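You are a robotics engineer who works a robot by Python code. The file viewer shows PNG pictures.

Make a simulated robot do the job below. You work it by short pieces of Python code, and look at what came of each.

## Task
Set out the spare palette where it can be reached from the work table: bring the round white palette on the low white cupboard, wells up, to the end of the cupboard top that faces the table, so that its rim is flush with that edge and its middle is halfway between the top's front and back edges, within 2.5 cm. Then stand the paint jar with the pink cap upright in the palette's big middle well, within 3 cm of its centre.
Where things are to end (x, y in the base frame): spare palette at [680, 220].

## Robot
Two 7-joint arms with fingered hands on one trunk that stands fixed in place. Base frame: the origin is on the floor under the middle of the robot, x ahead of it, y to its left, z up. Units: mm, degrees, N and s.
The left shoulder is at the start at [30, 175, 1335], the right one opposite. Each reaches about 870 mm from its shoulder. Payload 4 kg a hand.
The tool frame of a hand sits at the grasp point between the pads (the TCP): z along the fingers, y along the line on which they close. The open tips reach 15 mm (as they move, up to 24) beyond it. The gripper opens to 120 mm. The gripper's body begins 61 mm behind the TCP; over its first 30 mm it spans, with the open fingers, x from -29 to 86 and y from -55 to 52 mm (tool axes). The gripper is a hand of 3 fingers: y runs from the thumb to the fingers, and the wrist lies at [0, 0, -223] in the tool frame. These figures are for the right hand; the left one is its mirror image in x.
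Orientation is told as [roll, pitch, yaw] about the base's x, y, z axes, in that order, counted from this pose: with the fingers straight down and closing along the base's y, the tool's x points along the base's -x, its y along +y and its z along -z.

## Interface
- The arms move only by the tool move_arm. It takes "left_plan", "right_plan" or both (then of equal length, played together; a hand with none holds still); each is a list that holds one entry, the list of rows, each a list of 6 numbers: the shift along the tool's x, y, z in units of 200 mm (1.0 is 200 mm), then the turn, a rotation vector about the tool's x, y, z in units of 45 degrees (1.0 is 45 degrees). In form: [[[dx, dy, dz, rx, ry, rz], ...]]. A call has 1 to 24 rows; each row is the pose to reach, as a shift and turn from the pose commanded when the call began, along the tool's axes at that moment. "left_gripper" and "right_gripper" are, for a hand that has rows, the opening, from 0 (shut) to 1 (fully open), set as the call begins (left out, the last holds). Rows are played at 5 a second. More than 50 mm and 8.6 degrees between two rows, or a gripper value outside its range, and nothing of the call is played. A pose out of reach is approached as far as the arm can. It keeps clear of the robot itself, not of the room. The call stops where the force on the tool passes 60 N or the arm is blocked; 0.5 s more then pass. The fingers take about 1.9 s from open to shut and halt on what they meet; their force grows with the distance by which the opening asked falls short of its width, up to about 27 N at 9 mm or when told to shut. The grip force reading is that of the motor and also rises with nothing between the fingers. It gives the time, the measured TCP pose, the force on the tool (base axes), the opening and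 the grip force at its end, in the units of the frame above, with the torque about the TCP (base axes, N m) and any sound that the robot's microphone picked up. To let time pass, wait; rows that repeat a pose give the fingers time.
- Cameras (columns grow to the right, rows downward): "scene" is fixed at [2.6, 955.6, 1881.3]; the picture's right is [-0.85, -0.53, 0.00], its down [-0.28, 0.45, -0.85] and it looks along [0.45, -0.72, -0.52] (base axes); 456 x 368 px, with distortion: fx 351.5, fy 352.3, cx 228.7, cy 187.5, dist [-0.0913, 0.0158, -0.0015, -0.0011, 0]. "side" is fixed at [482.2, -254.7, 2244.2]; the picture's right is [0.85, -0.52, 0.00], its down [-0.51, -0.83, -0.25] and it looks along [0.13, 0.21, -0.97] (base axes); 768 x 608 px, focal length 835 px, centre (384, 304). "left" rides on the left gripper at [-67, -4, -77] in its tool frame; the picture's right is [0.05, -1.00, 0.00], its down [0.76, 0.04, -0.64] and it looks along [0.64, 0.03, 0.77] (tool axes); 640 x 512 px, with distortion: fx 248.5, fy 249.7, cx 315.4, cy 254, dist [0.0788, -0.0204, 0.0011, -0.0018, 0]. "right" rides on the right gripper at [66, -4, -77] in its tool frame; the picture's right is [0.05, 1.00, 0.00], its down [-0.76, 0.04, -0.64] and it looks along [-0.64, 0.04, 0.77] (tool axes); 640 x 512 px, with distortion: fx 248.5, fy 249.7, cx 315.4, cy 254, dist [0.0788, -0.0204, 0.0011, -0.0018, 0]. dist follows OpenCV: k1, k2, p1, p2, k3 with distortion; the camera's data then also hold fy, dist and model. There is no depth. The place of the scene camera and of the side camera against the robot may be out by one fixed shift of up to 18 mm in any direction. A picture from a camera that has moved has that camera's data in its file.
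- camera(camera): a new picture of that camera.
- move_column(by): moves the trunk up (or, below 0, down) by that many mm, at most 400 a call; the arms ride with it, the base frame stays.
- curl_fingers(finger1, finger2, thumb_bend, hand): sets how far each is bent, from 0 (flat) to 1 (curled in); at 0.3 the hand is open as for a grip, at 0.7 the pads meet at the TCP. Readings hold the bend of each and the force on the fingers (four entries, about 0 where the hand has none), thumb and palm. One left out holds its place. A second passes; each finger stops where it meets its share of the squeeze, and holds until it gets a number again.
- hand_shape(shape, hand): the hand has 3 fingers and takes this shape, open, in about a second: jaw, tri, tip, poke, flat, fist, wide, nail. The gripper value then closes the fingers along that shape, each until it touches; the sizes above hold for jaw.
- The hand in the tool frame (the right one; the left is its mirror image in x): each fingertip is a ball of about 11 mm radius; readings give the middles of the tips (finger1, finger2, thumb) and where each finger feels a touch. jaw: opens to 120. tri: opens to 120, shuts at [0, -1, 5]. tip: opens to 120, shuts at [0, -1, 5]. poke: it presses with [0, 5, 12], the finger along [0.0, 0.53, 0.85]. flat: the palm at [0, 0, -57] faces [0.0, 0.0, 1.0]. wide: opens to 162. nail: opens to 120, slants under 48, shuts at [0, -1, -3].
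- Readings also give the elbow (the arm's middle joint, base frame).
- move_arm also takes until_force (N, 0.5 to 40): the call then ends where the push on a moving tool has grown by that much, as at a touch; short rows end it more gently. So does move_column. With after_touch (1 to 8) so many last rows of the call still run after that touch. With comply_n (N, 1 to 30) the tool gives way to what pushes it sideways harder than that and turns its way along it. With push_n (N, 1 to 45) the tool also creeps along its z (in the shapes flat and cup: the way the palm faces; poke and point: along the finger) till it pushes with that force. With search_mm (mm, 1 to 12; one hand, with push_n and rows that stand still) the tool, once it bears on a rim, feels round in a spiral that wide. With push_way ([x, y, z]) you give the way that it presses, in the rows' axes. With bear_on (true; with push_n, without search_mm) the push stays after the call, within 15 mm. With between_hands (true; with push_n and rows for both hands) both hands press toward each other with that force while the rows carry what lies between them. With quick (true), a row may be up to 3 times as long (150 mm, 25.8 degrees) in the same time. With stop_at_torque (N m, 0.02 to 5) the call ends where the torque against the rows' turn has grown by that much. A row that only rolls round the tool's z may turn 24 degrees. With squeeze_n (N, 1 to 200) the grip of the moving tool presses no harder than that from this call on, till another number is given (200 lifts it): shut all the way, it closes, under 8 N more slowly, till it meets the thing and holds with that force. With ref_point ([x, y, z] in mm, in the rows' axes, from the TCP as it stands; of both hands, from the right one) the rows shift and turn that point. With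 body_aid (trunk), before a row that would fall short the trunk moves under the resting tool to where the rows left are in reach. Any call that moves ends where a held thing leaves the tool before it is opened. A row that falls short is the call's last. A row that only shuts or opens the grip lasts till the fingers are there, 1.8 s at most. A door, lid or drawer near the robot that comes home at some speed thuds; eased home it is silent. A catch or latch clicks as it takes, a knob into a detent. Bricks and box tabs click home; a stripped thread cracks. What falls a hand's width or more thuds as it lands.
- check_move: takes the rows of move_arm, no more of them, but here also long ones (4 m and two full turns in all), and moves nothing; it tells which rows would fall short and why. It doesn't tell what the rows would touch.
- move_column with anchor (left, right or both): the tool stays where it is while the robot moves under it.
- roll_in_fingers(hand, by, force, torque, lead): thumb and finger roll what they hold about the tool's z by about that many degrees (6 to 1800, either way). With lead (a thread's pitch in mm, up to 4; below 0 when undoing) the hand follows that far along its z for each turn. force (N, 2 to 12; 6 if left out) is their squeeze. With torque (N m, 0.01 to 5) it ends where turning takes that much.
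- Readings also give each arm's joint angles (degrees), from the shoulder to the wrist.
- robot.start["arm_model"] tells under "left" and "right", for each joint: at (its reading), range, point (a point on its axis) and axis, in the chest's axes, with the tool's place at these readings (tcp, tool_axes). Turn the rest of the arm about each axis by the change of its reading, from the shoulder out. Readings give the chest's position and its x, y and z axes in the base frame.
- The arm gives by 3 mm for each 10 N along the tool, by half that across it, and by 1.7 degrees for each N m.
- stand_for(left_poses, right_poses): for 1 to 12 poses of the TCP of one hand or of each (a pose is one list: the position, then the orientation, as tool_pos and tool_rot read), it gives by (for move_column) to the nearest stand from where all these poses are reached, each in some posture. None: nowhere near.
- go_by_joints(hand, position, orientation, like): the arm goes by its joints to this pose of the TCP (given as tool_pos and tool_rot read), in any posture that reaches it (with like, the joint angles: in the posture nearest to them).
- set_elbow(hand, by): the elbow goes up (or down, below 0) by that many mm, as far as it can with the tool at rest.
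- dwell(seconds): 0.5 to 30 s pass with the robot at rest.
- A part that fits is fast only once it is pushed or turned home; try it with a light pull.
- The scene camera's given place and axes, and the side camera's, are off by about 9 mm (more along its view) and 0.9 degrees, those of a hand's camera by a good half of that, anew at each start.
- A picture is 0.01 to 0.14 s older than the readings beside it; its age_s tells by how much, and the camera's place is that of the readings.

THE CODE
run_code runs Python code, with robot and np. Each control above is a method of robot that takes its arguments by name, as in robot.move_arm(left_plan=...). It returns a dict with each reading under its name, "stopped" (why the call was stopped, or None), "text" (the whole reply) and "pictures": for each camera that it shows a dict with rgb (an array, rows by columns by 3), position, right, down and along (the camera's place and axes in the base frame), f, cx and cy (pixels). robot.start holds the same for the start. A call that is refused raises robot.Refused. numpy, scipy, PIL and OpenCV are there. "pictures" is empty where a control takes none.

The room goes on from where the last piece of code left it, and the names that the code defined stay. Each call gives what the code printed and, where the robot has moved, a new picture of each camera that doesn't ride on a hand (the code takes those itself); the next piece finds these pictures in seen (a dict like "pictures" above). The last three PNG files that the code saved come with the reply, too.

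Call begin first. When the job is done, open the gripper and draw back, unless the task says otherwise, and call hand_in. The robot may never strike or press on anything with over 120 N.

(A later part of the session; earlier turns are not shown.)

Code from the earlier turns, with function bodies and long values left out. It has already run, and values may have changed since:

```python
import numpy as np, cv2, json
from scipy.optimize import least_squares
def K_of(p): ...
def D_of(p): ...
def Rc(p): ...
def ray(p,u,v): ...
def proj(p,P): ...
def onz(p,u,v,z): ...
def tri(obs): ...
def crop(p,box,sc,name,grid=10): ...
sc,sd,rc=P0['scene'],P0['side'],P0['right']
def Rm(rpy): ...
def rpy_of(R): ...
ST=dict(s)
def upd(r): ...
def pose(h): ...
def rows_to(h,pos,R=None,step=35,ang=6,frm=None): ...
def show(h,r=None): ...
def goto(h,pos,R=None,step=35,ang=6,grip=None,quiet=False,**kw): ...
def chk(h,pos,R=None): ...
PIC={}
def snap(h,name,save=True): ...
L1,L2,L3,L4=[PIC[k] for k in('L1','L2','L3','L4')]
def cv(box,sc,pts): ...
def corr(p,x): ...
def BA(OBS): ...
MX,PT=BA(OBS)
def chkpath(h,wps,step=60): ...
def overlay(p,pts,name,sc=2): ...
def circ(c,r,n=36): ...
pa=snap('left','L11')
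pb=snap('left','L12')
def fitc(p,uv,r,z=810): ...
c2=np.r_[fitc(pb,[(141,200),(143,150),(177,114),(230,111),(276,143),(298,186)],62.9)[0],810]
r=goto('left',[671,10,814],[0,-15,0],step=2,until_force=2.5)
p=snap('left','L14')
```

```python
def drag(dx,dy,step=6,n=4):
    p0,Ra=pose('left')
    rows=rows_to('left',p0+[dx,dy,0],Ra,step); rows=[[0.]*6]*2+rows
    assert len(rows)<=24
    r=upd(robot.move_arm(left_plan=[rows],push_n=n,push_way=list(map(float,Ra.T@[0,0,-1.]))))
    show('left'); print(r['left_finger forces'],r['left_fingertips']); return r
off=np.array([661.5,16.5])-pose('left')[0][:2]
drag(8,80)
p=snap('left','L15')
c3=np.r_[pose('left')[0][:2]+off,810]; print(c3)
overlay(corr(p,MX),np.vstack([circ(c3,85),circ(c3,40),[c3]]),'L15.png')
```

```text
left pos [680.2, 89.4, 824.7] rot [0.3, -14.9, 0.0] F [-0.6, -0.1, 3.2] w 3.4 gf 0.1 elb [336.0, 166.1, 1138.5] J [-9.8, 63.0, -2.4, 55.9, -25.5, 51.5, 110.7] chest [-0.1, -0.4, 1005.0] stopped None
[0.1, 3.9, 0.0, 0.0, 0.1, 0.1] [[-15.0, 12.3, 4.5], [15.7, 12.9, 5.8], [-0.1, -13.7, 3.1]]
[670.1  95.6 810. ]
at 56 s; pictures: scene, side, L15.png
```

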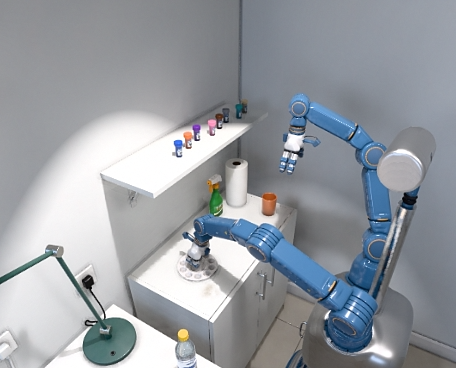

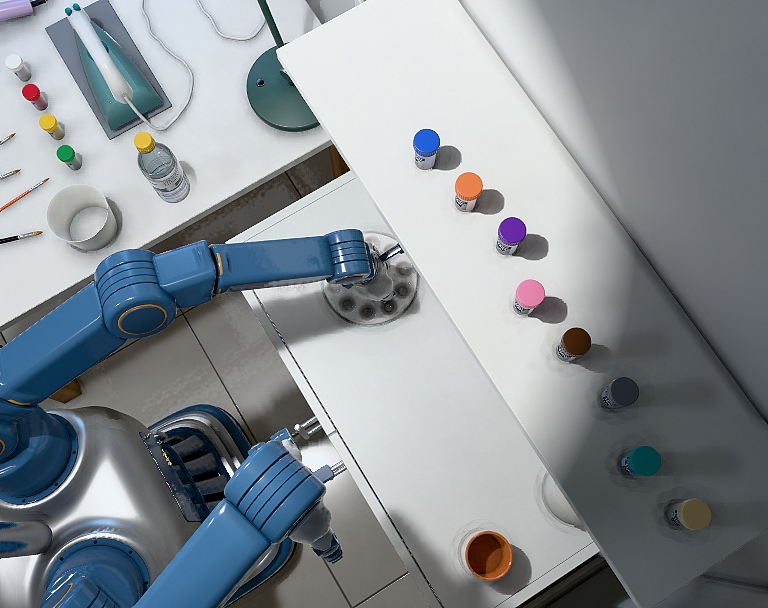

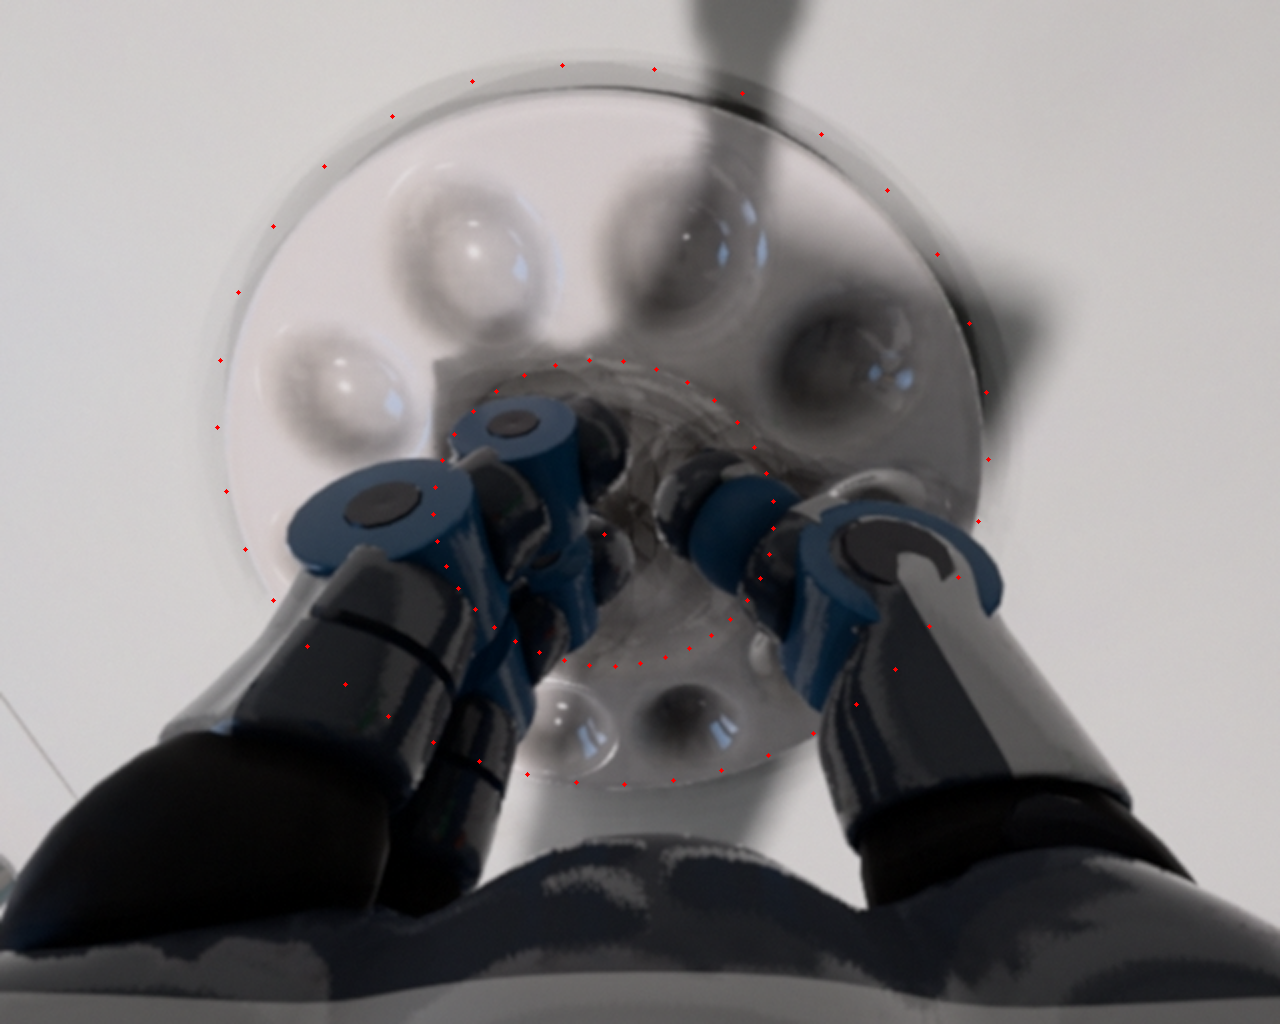

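```python
drag(10,104)
p=snap('left','L16')
c3=np.r_[pose('left')[0][:2]+off,810]; print(c3)
edge=np.array([PT['FL']+(PT['BL']-PT['FL'])*t for t in np.linspace(0,1,30)])
overlay(corr(p,MX),np.vstack([circ(c3,85),circ(c3,40),[c3],edge]),'L16.png')
```

```text
left pos [688.7, 194.0, 822.8] rot [0.3, -15.0, 0.0] F [0.7, 0.5, 4.0] w 3.4 gf 0.0 elb [337.4, 218.4, 1129.6] J [0.0, 60.6, -1.4, 54.0, -23.5, 51.8, 99.3] chest [-0.1, -0.5, 1005.0] stopped None
[0.1, 4.5, 0.0, 0.0, 0.1, 0.0] [[-15.0, 12.3, 4.5], [14.6, 12.0, 4.4], [-0.1, -13.7, 3.1]]
[678.6 200.2 810. ]
at 60 s; pictures: scene, side, L16.png
```

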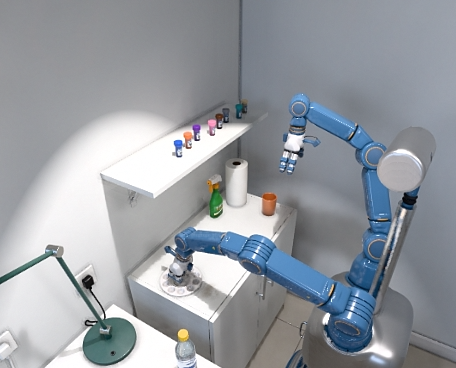

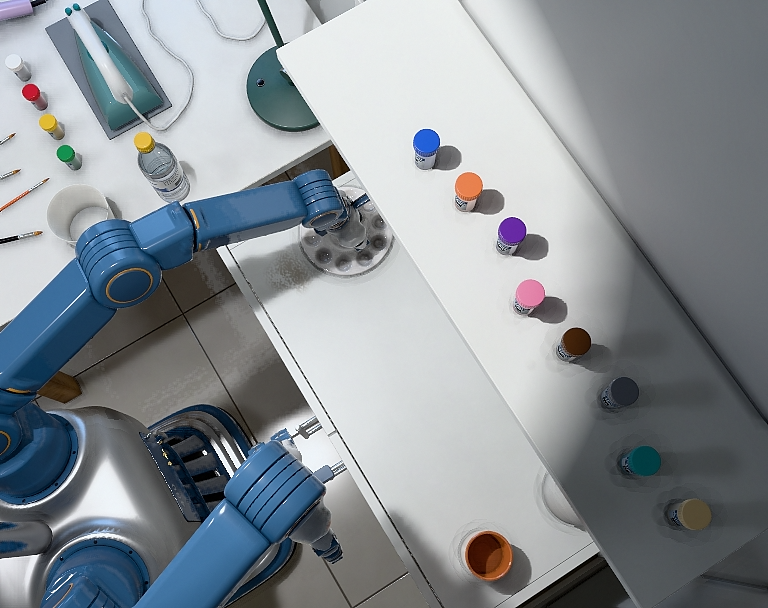

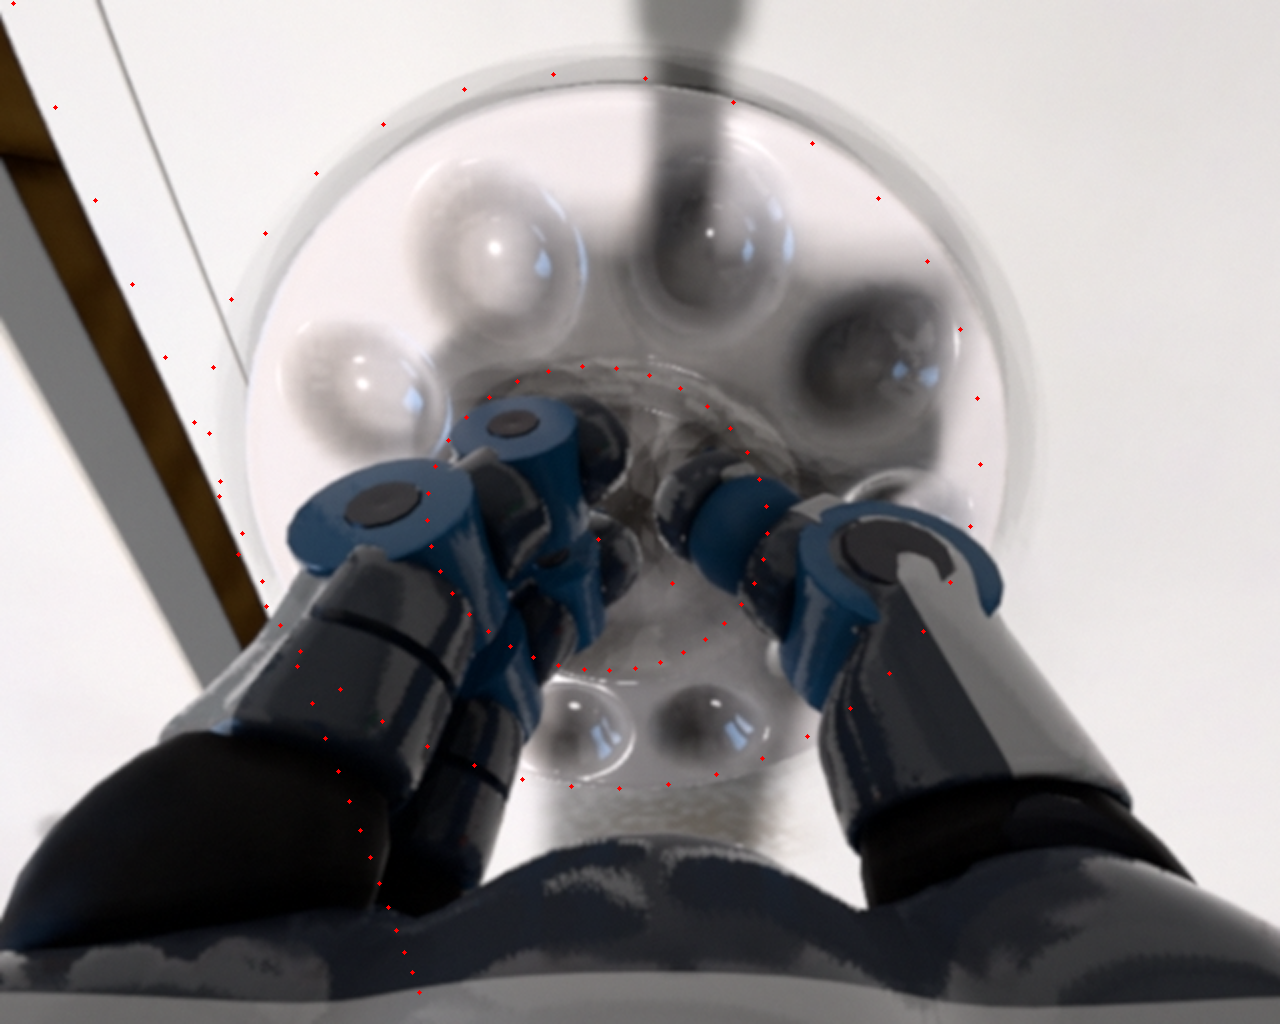

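```python
q=corr(PIC['L16'],MX)
E=np.array([onz(q,u/2-.5,v/2-.5,800) for u,v in[(0,14),(58,155),(150,362),(268,617)]]);print(E.round(1))
uv=[(u/2-.5,v/2-.5) for u,v in[(246,420),(290,240),(400,138),(600,84),(800,130),(940,255),(1004,430),(640,787),(760,760),(270,560)]]
for z in(808,810,812):
    P=np.array([onz(q,u,v,z) for u,v in uv])[:,:2]
    f=least_squares(lambda x:np.linalg.norm(P-x[:2],axis=1)-x[2],[680,200,85]);print(z,f.x.round(1),f.fun.round(1))
```

```text
[[778.2 293.8 800. ]
 [758.1 294.2 800. ]
 [721.3 294.8 800. ]
 [653.6 294.  800. ]]
808 [677.6 195.3  85.3] [-1.   1.1  0.5 -0.3 -0.4 -0.5  0.8  1.  -1.  -0.2]
810 [678.7 195.2  83.7] [-1.   1.1  0.5 -0.3 -0.4 -0.5  0.8  1.  -1.  -0.2]
812 [679.7 195.   82.1] [-1.   1.   0.5 -0.3 -0.4 -0.5  0.7  1.  -1.  -0.2]
at 60 s; pictures: none, as the robot has not moved
```

```python
drag(0.5,15.5,step=2.5)
p=snap('left','L17')
p0,Ra=pose('left')
goto('left',p0+[0,0,30],Ra,step=8)
goto('left',[640,260,990],[0,-48,0],grip=1.0)
upd(robot.dwell(seconds=2))
p=snap('left','L18')
```

```text
left pos [691.1, 208.7, 823.8] rot [0.4, -15.1, 0.0] F [-0.9, -0.8, 5.5] w 3.4 gf 0.0 elb [334.4, 230.3, 1128.9] J [1.5, 60.4, -1.2, 53.3, -23.1, 52.1, 97.5] chest [-0.1, -0.5, 1005.1] stopped None
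[0.0, 5.1, 0.0, 0.1, 0.1, 0.0] [[-15.0, 12.3, 4.5], [14.5, 11.7, 6.6], [-0.1, -13.7, 3.1]]
left pos [690.1, 210.5, 851.6] rot [0.3, -15.0, 0.0] F [0.6, 0.1, -0.1] w 3.6 gf 0.1 elb [334.1, 228.3, 1140.7] J [0.7, 58.3, -1.1, 52.6, -22.5, 55.0, 97.0] chest [0.2, -0.4, 1005.0] stopped None
left pos [639.5, 258.6, 990.5] rot [-0.5, -48.0, 0.2] F [0.1, 0.2, 0.3] w 119.4 gf 0.0 elb [200.7, 267.5, 1281.9] J [-6.0, 24.3, -13.4, 98.8, -31.9, 8.9, 106.7] chest [0.3, -0.2, 1005.0] stopped None
at 67 s; pictures: scene, side, L17.png, L18.png
```

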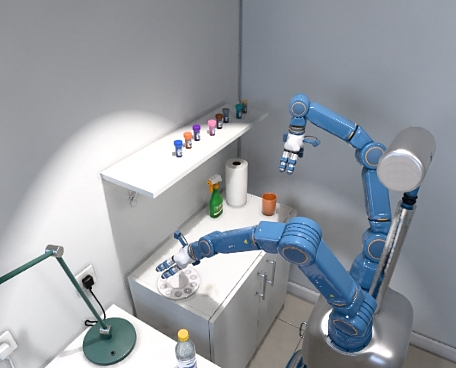

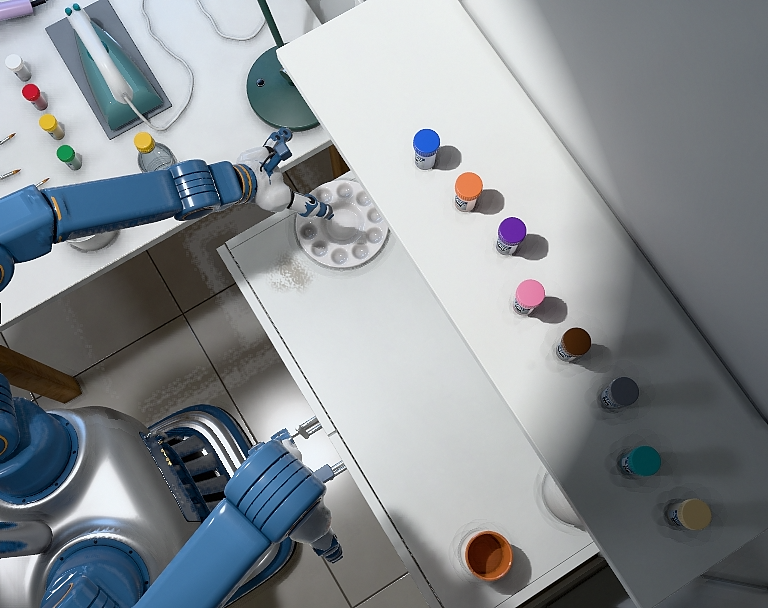

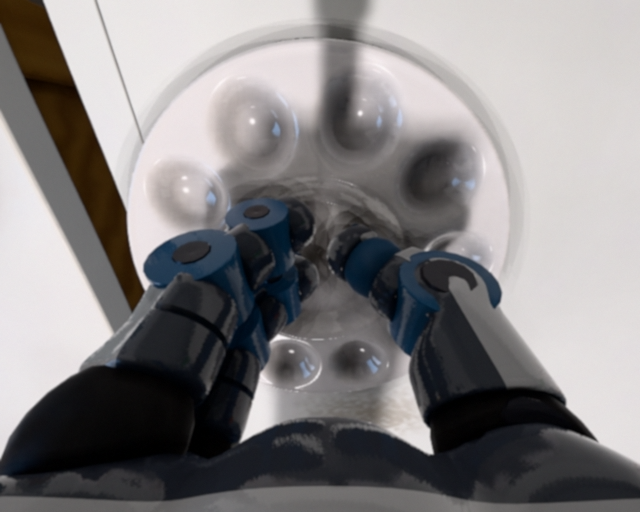

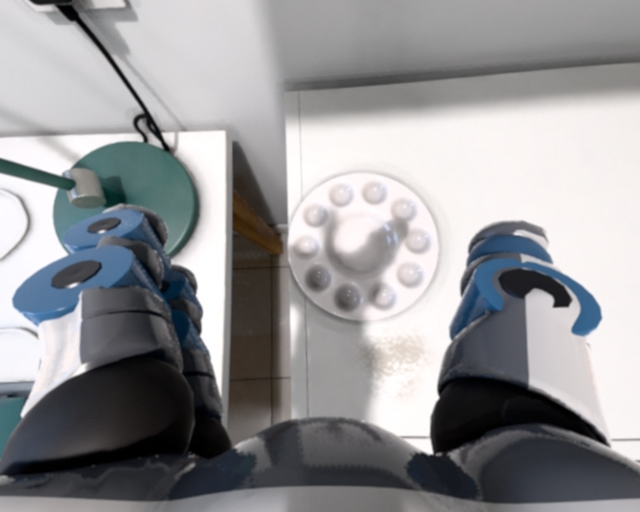

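```python
L18=PIC['L18'];q=corr(L18,MX)
ww=[(306,246),(315,215),(341,195),(373,192),(403,209),(418,240),(410,274),(382,296),(348,297),(318,277)]
print(fitc(L18,ww,62.9)); print([onz(q,u,v,800).round(1) for u,v in[(285,92),(288,200),(290,330),(291,415),(420,437)]])
for sh in['tip','tri','jaw']:
    upd(robot.hand_shape(shape=sh,hand='right'))
    for g in(0.4,0.22,0.05):
        r=upd(robot.move_arm(right_plan=[[[0.]*6]*3],right_gripper=g)); print(sh,g,r['right_grip_width'],r['right_fingertips'])
crop(L3,(230,130,450,250),5,'a.png')
```

```text
(array([680.5, 210.4]), array([ 0.4,  0. , -1. , -0.5, -0.5,  0.3, -0.2, -0.6, -0.8, -0.5]))
[array([881.4, 294.5, 800. ]), array([740. , 294.7, 800. ]), array([586.8, 295.5, 800. ]), array([501.5, 295.7, 800. ]), array([480.2, 163.6, 800. ])]
tip 0.4 47.4 [[14.7, 33.8, 5.5], [-14.5, 34.7, 3.7], [-0.6, -34.5, 3.3]]
tip 0.22 26.1 [[14.2, 22.4, 2.9], [-15.3, 22.3, 4.0], [-0.1, -24.4, 2.5]]
tip 0.05 6.9 [[14.9, 10.8, 2.9], [-14.7, 12.1, 3.2], [0.0, -12.1, 0.8]]
tri 0.4 48.3 [[14.6, 34.8, 5.0], [-14.7, 33.7, 4.2], [0.2, -36.4, 2.9]]
tri 0.22 25.8 [[14.8, 23.2, 5.8], [-15.1, 23.9, 5.3], [0.2, -25.5, 3.1]]
tri 0.05 7.5 [[14.7, 11.6, 3.0], [-15.6, 10.0, 3.4], [-0.2, -11.7, 1.2]]
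jaw 0.4 47.7 [[15.0, 34.3, 5.0], [-15.0, 34.4, 4.0], [0.1, -36.2, 3.3]]
jaw 0.22 25.6 [[14.8, 22.7, 5.0], [-14.8, 24.1, 5.1], [0.0, -25.2, 2.8]]
jaw 0.05 5.8 [[15.1, 13.0, 5.0], [-14.7, 12.6, 5.2], [-0.2, -15.0, 3.4]]
at 86 s; pictures: scene, side, a.png
```

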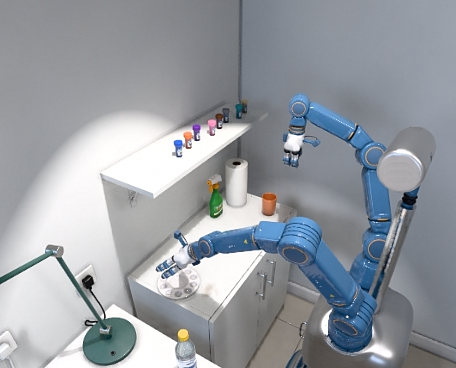

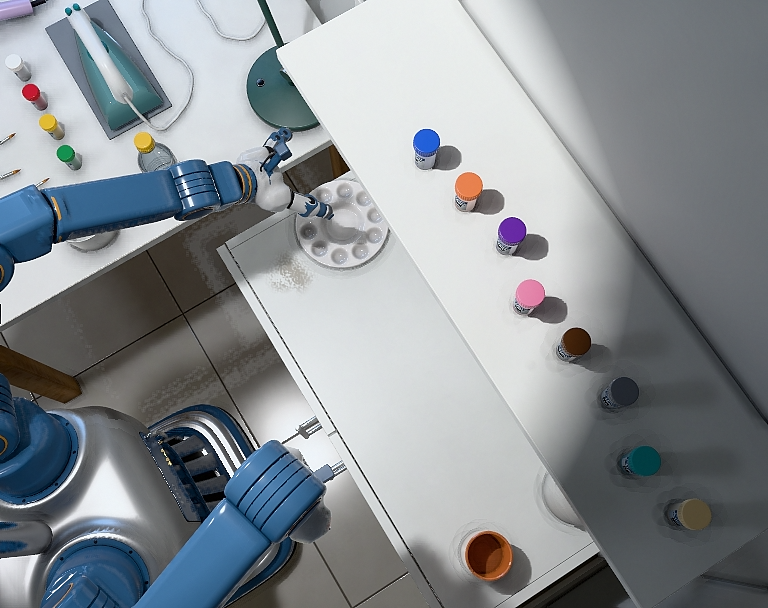

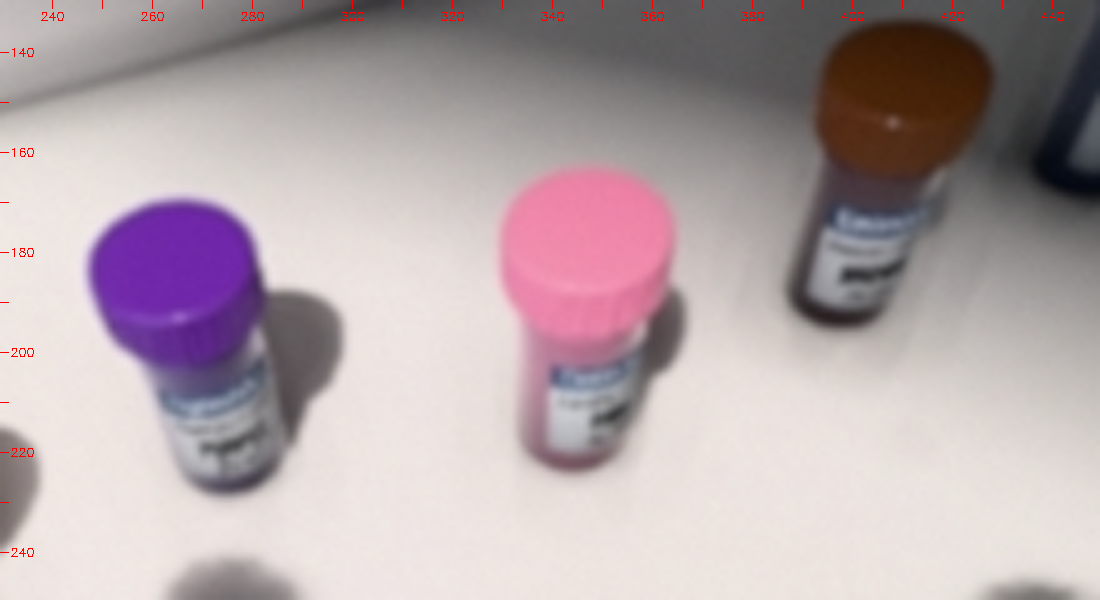

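```python
PAL=np.array([680.5,210.4])
goto('left',[540,100,1000],[0,-50,-10],grip=0.45)
r=upd(robot.move_column(by=400)); show('left')
chkpath('left',[([640,-125,1365],[0,-70,-15]),([740,-153,1324],[0,-70,-15]),([740,-153,1360],[0,-70,-15]),([560,-50,1370],[0,-70,-15])])
```

```text
left pos [541.5, 102.8, 999.8] rot [0.3, -50.1, -10.3] F [-1.3, 0.4, -0.4] w 53.1 gf 0.0 elb [126.0, 165.0, 1325.8] J [-62.5, 23.6, -57.2, 122.6, -28.2, -4.0, 116.0] chest [0.3, -0.3, 1005.0] stopped None
left pos [542.2, 102.2, 1397.8] rot [0.3, -50.1, -10.3] F [0.3, 0.2, -0.5] w 53.5 gf 0.0 elb [127.5, 164.8, 1723.0] J [-62.6, 23.5, -57.1, 122.4, -29.8, -3.7, 117.5] chest [0.4, -0.4, 1403.8] stopped None
12 every row is in reach
left fingertips at the last pose, as now bent (base frame): [[579.0, -15.0, 1384.0], [568.0, -13.0, 1355.0], [552.0, -88.0, 1370.0]]
at 94 s; pictures: scene, side
```

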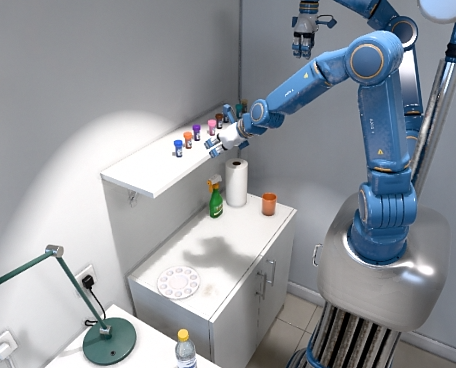

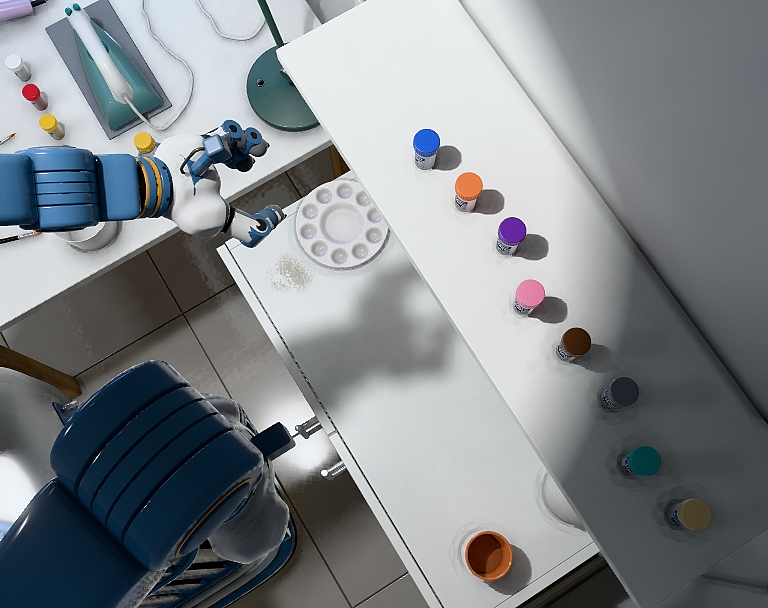

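```python
goto('left',[620,-110,1380],[0,-70,-15])
goto('left',[660,-132,1345],[0,-70,-15],step=15)
pA=snap('left','J1',False)
goto('left',[690,-140,1350],[0,-70,-15],step=10)
pB=snap('left','J2',False)
def jarpts(x,y,zb=1289,H=55,hc=12,rc=15.5,rb=12.5):
    return np.vstack([circ([x,y,zb+H],rc,24),circ([x,y,zb+H-hc],rc,24),circ([x,y,zb],rb,24)])
overlay(corr(pA,MX),jarpts(742.6,-153.8),'J1.png');overlay(corr(pB,MX),jarpts(742.6,-153.8),'J2.png')
```

```text
left pos [617.3, -111.2, 1379.7] rot [-0.7, -70.2, -14.5] F [-0.5, 0.8, -0.4] w 53.5 gf 0.1 elb [157.0, -46.8, 1623.4] J [-71.7, 64.0, -58.4, 103.7, -3.6, -24.1, 128.0] chest [-0.7, 0.8, 1405.8] stopped None
left pos [660.4, -131.5, 1346.4] rot [0.3, -69.7, -14.9] F [0.4, -0.3, 0.4] w 53.5 gf 0.1 elb [189.9, -58.1, 1583.2] J [-65.2, 72.1, -56.4, 91.6, -2.2, -20.8, 130.2] chest [-0.1, 0.5, 1405.5] stopped None
left pos [692.2, -139.6, 1351.1] rot [0.3, -70.2, -15.5] F [-0.4, -0.2, 0.7] w 53.5 gf 0.0 elb [219.5, -50.0, 1567.9] J [-60.0, 73.1, -54.3, 82.8, -3.5, -17.2, 129.3] chest [0.3, 0.4, 1405.5] stopped None
at 98 s; pictures: scene, side, J1.png, J2.png
```

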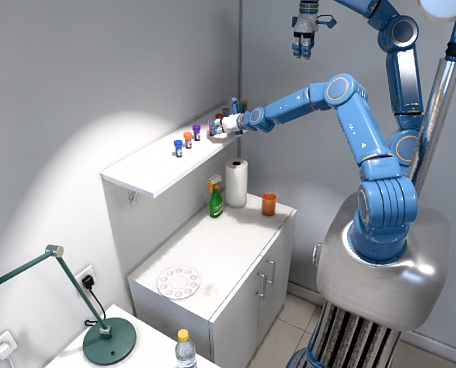

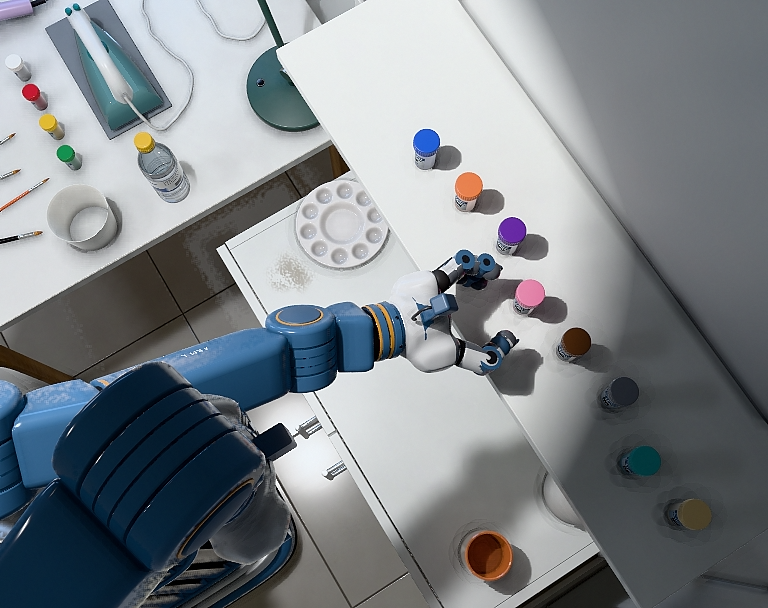

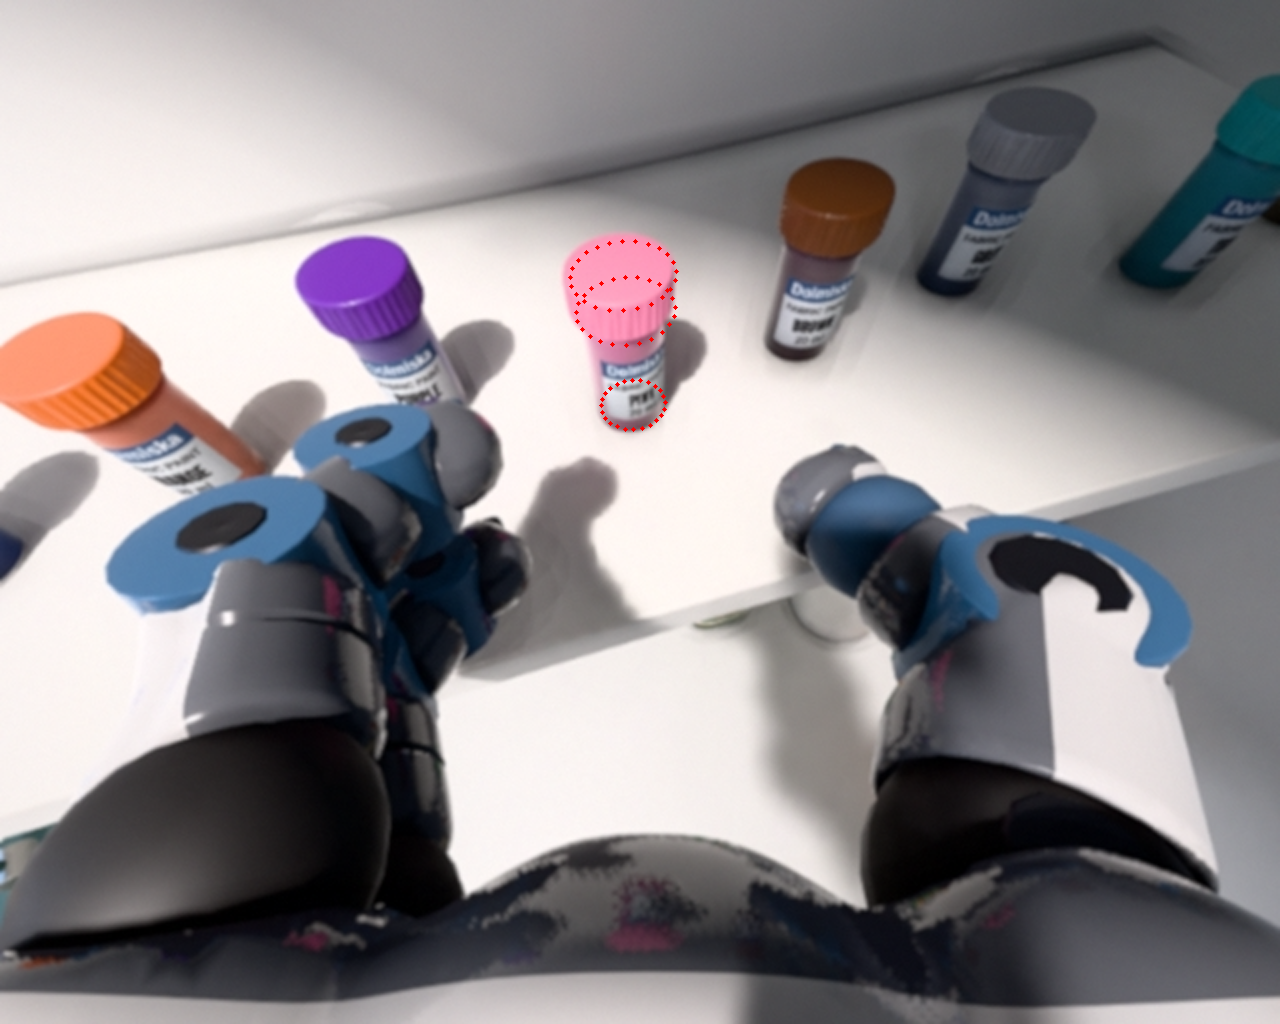

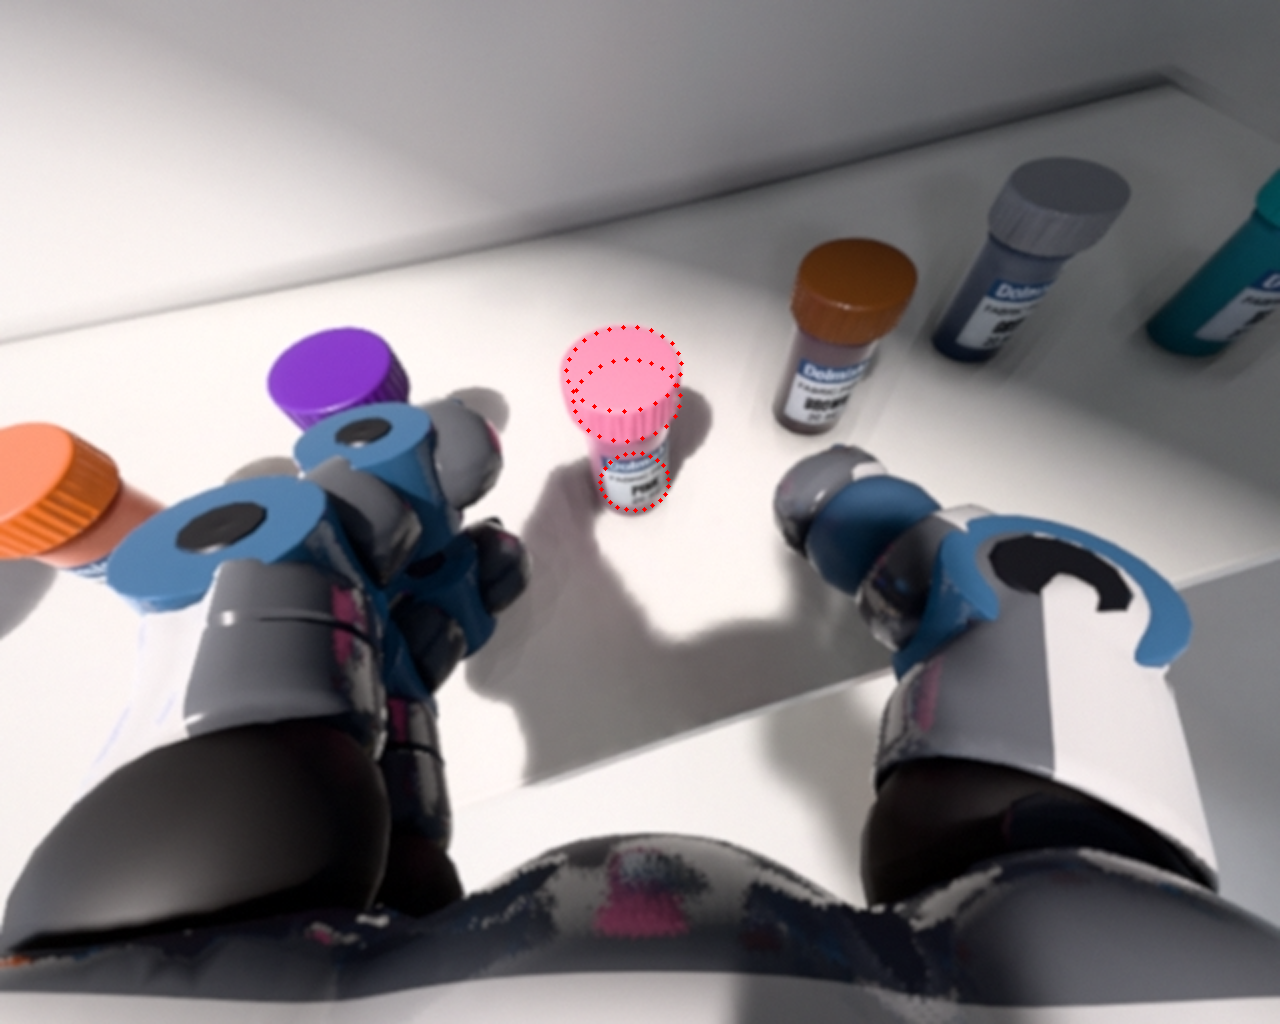

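```python
qa,qb=corr(pA,MX),corr(pB,MX)
print('pink',onz(qa,620/2-.5,270/2-.5,1344),onz(qb,622/2-.5,367/2-.5,1344))
br=onz(qb,857/2-.5,274/2-.5,1344);pu=onz(qb,335/2-.5,370/2-.5,1344);print(br,pu)
Rg=Rm([0,-70,-15]);G=np.array([743,-153,1324])-3*Rg[:,2]+Rg[:,1]*0.5
print(G,'brown in tool',Rg.T@(br-[0,0,8]-G),'purple',Rg.T@(pu-[0,0,8]-G))
goto('left',G-40*Rg[:,2],Rg,step=6,grip=0.41)
goto('left',G-18*Rg[:,2],Rg,step=5,until_force=3)
p=snap('left','J3',False);overlay(corr(p,MX),jarpts(743,-153),'J3.png')
```

```text
pink [ 744.89565046 -153.4751942  1344.        ] [ 742.78535834 -153.26115272 1344.        ]
[ 754.77036693 -227.4318553  1344.        ] [ 766.6258218   -78.79760976 1344.        ]
[ 740.40638941 -151.78740605 1325.02606043] brown in tool [-21.75364814 -69.3492562   27.68200426] purple [-12.51298777  77.28881774   2.29349854]
left pos [704.6, -141.7, 1338.4] rot [0.2, -70.2, -15.5] F [-0.5, -0.3, -0.2] w 49.1 gf 0.0 elb [230.6, -49.1, 1554.5] J [-57.8, 75.4, -53.7, 79.2, -2.8, -16.7, 129.2] chest [0.4, 0.5, 1405.5] stopped None
left pos [721.4, -148.4, 1331.6] rot [-0.5, -69.8, -14.5] F [-0.9, 1.0, -0.2] w 49.6 gf 0.1 elb [244.7, -47.4, 1539.3] J [-54.7, 77.6, -52.7, 72.7, -2.4, -13.4, 129.0] chest [0.1, 0.6, 1405.5] stopped None
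at 101 s; pictures: scene, side, J3.png
```

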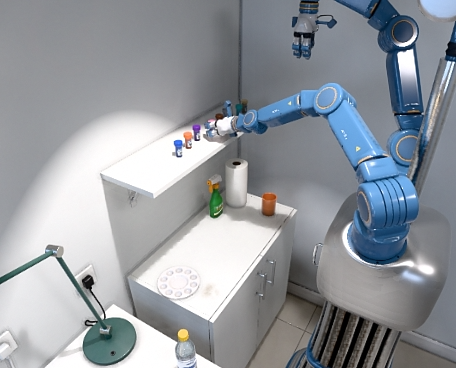

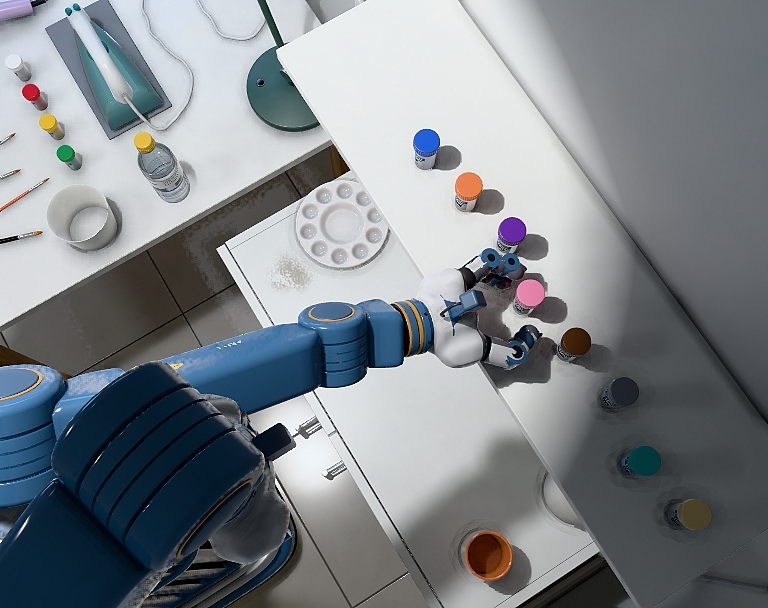

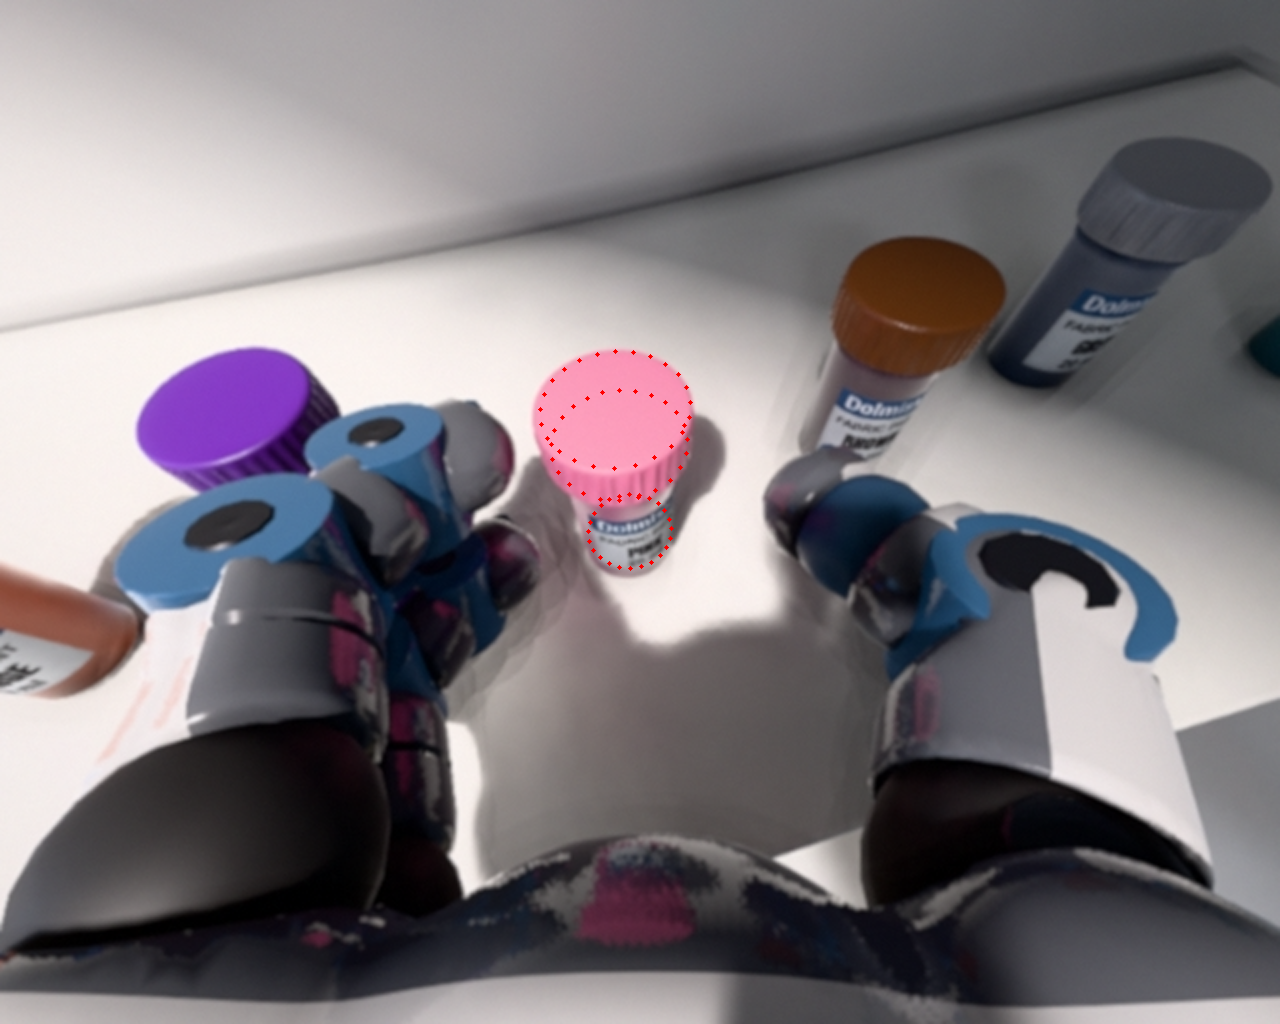

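```python
def tips(h='left'):
    p0,Ra=pose(h); return p0+np.array(ST[h+'_fingertips'])@Ra.T
q=corr(PIC['J3'],MX);print((proj(q,tips())+.5)*2)
jc=onz(q,613/2-.5,411/2-.5,1344);print(jc)
G=np.array([jc[0],jc[1],1324])-3*Rg[:,2]+Rg[:,1]*0.3
goto('left',G,Rg,step=4,until_force=3)
if np.linalg.norm(pose('left')[0]-G)>1.5 and not ST['stopped']: goto('left',G,Rg,step=1)
print(G,tips())
p=snap('left','J4',False);overlay(corr(p,MX),np.vstack([jarpts(jc[0],jc[1]),tips()]),'J4.png')
```

```text
[[435.89884063 464.83676379]
 [480.55339869 565.71154832]
 [808.51620537 513.53316037]]
[ 741.80899871 -152.25515577 1344.        ]
left pos [741.6, -150.2, 1323.0] rot [-0.5, -69.9, -14.4] F [0.0, 0.1, -0.4] w 49.6 gf 0.1 elb [260.8, -36.5, 1524.7] J [-51.2, 79.9, -51.7, 66.0, -2.3, -10.9, 128.6] chest [0.2, 0.5, 1405.5] stopped None
left pos [738.4, -151.3, 1326.5] rot [0.5, -70.2, -15.3] F [-0.3, -0.4, -0.5] w 49.6 gf 0.0 elb [257.4, -40.3, 1522.4] J [-52.0, 79.8, -52.4, 66.9, -1.9, -11.4, 128.4] chest [0.2, 0.6, 1405.5] stopped None
[ 739.16362431 -151.23574699 1325.02606043] [[ 756.30347743 -118.94120896 1338.98055041]
 [ 747.75947966 -117.41962924 1310.52593924]
 [ 731.29841867 -188.51845598 1325.21778416]]
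at 103 s; pictures: scene, side, J4.png
```

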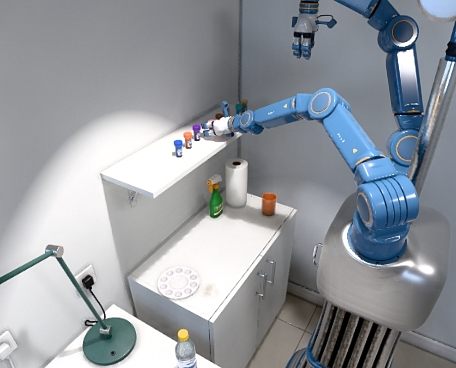

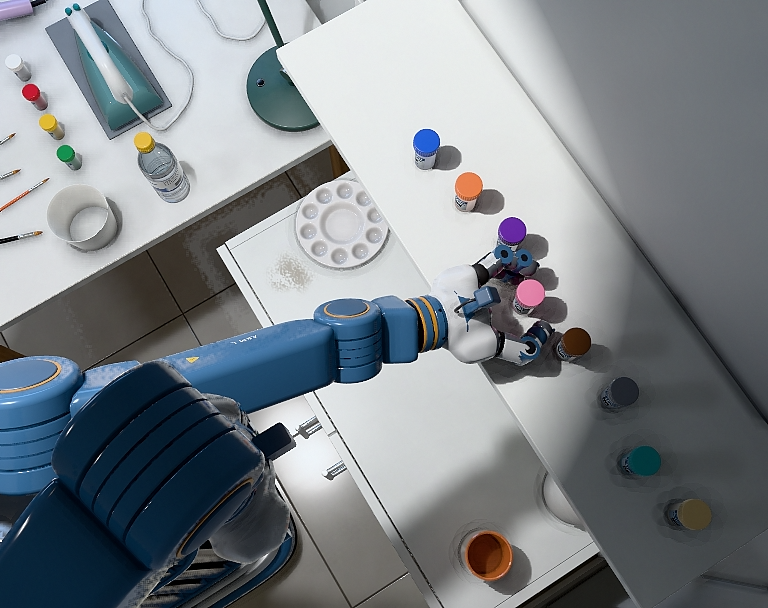

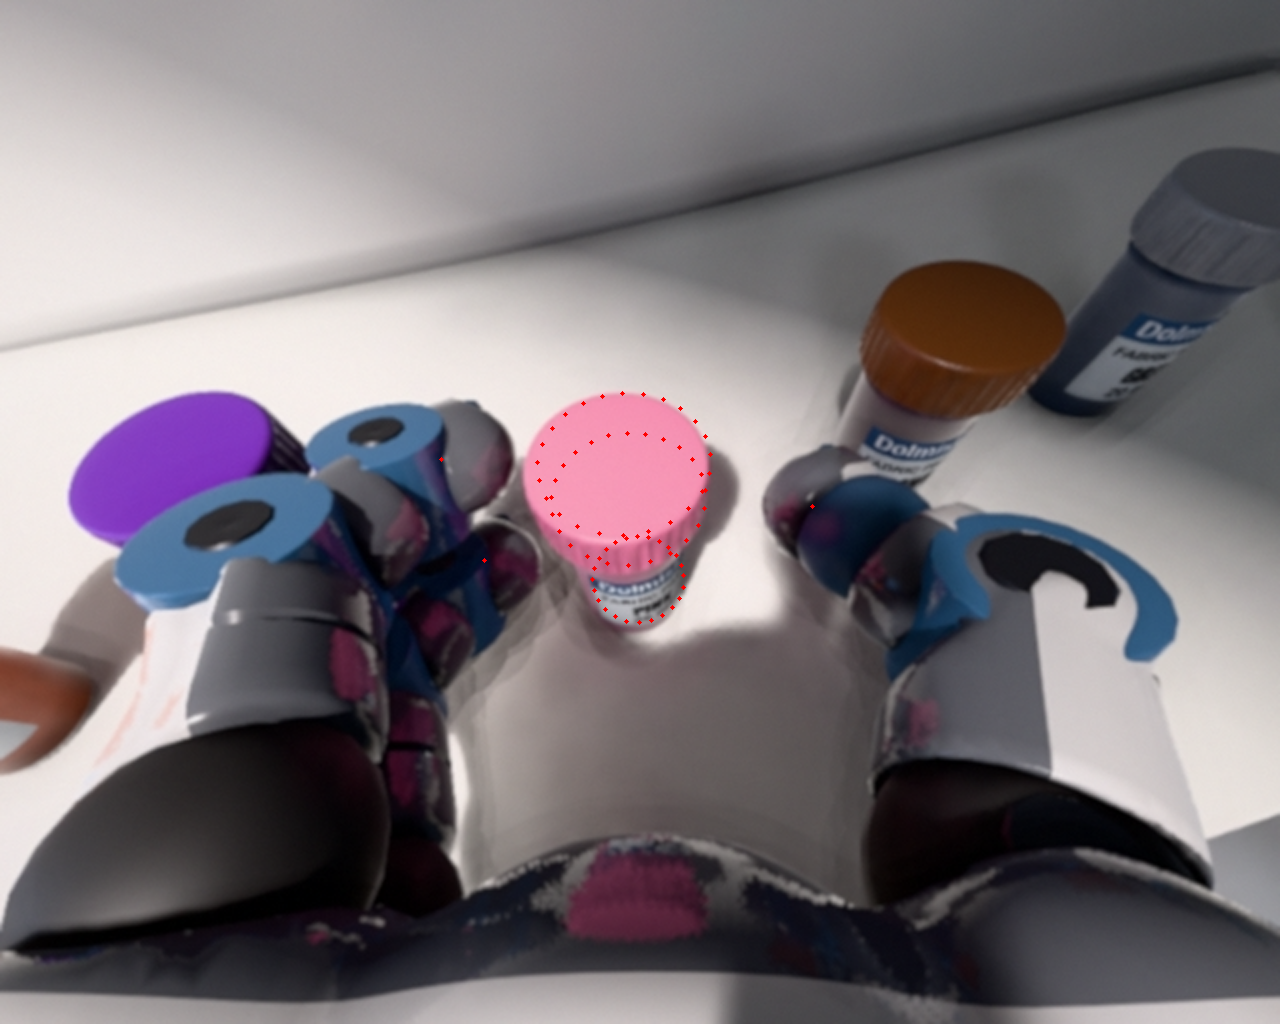

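```python
def rel(h,d,n=1,grip=None,base=True,hold=0,**kw):
    p0,Ra=pose(h); d=np.array(d,float); dt=Ra.T@d if base else d
    rows=[list(map(float,np.r_[dt*i/n/200,0,0,0])) for i in range(1,n+1)]; rows+= [rows[-1]]*hold
    a={h+'_plan':[rows]}
    if grip is not None: a[h+'_gripper']=grip
    r=upd(robot.move_arm(**a,**kw)); show(h); return r
def info(r): print([l for l in r['text'].split('\n') if l.startswith('left_f') or 'touch' in l or 'sound' in l.lower() or 'slip' in l])
rel('left',[1,4,0.3],n=3,grip=0.34,base=False)
p=snap('left','J5')
r=rel('left',[0,0,0],n=1,hold=10,grip=0.0,squeeze_n=7); info(r)
p=snap('left','J6',False);overlay(corr(p,MX),np.vstack([jarpts(jc[0],jc[1]),tips()]),'J6.png')
```

```text
left pos [738.7, -146.0, 1325.2] rot [0.5, -70.2, -15.3] F [0.5, 0.1, -0.5] w 40.7 gf 0.1 elb [255.5, -39.4, 1526.0] J [-51.7, 79.5, -52.2, 67.5, -2.1, -12.0, 128.2] chest [0.2, 0.5, 1405.5] stopped None
left pos [738.7, -146.1, 1325.2] rot [0.5, -70.2, -15.3] F [-0.9, 0.5, -0.2] w 17.9 gf 7.1 elb [255.5, -39.4, 1526.0] J [-51.7, 79.5, -52.1, 67.5, -2.1, -11.9, 128.2] chest [0.2, 0.5, 1405.5] stopped None
['left_finger_force: 7.1', 'left_finger forces: [4.1, 3.3, 0.0, 0.1, 7.5, 0.0]', 'left_fingertips: [[-14.5, 21.2, 6.3], [15.1, 20.2, 4.4], [-0.5, -22.4, 2.8]]', 'left_touch: [[-15.0, 12.8, 4.3], [14.6, 10.9, 5.7], [0.0, -13.2, 3.5]]']
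at 107 s; pictures: scene, side, J5.png, J6.png
```

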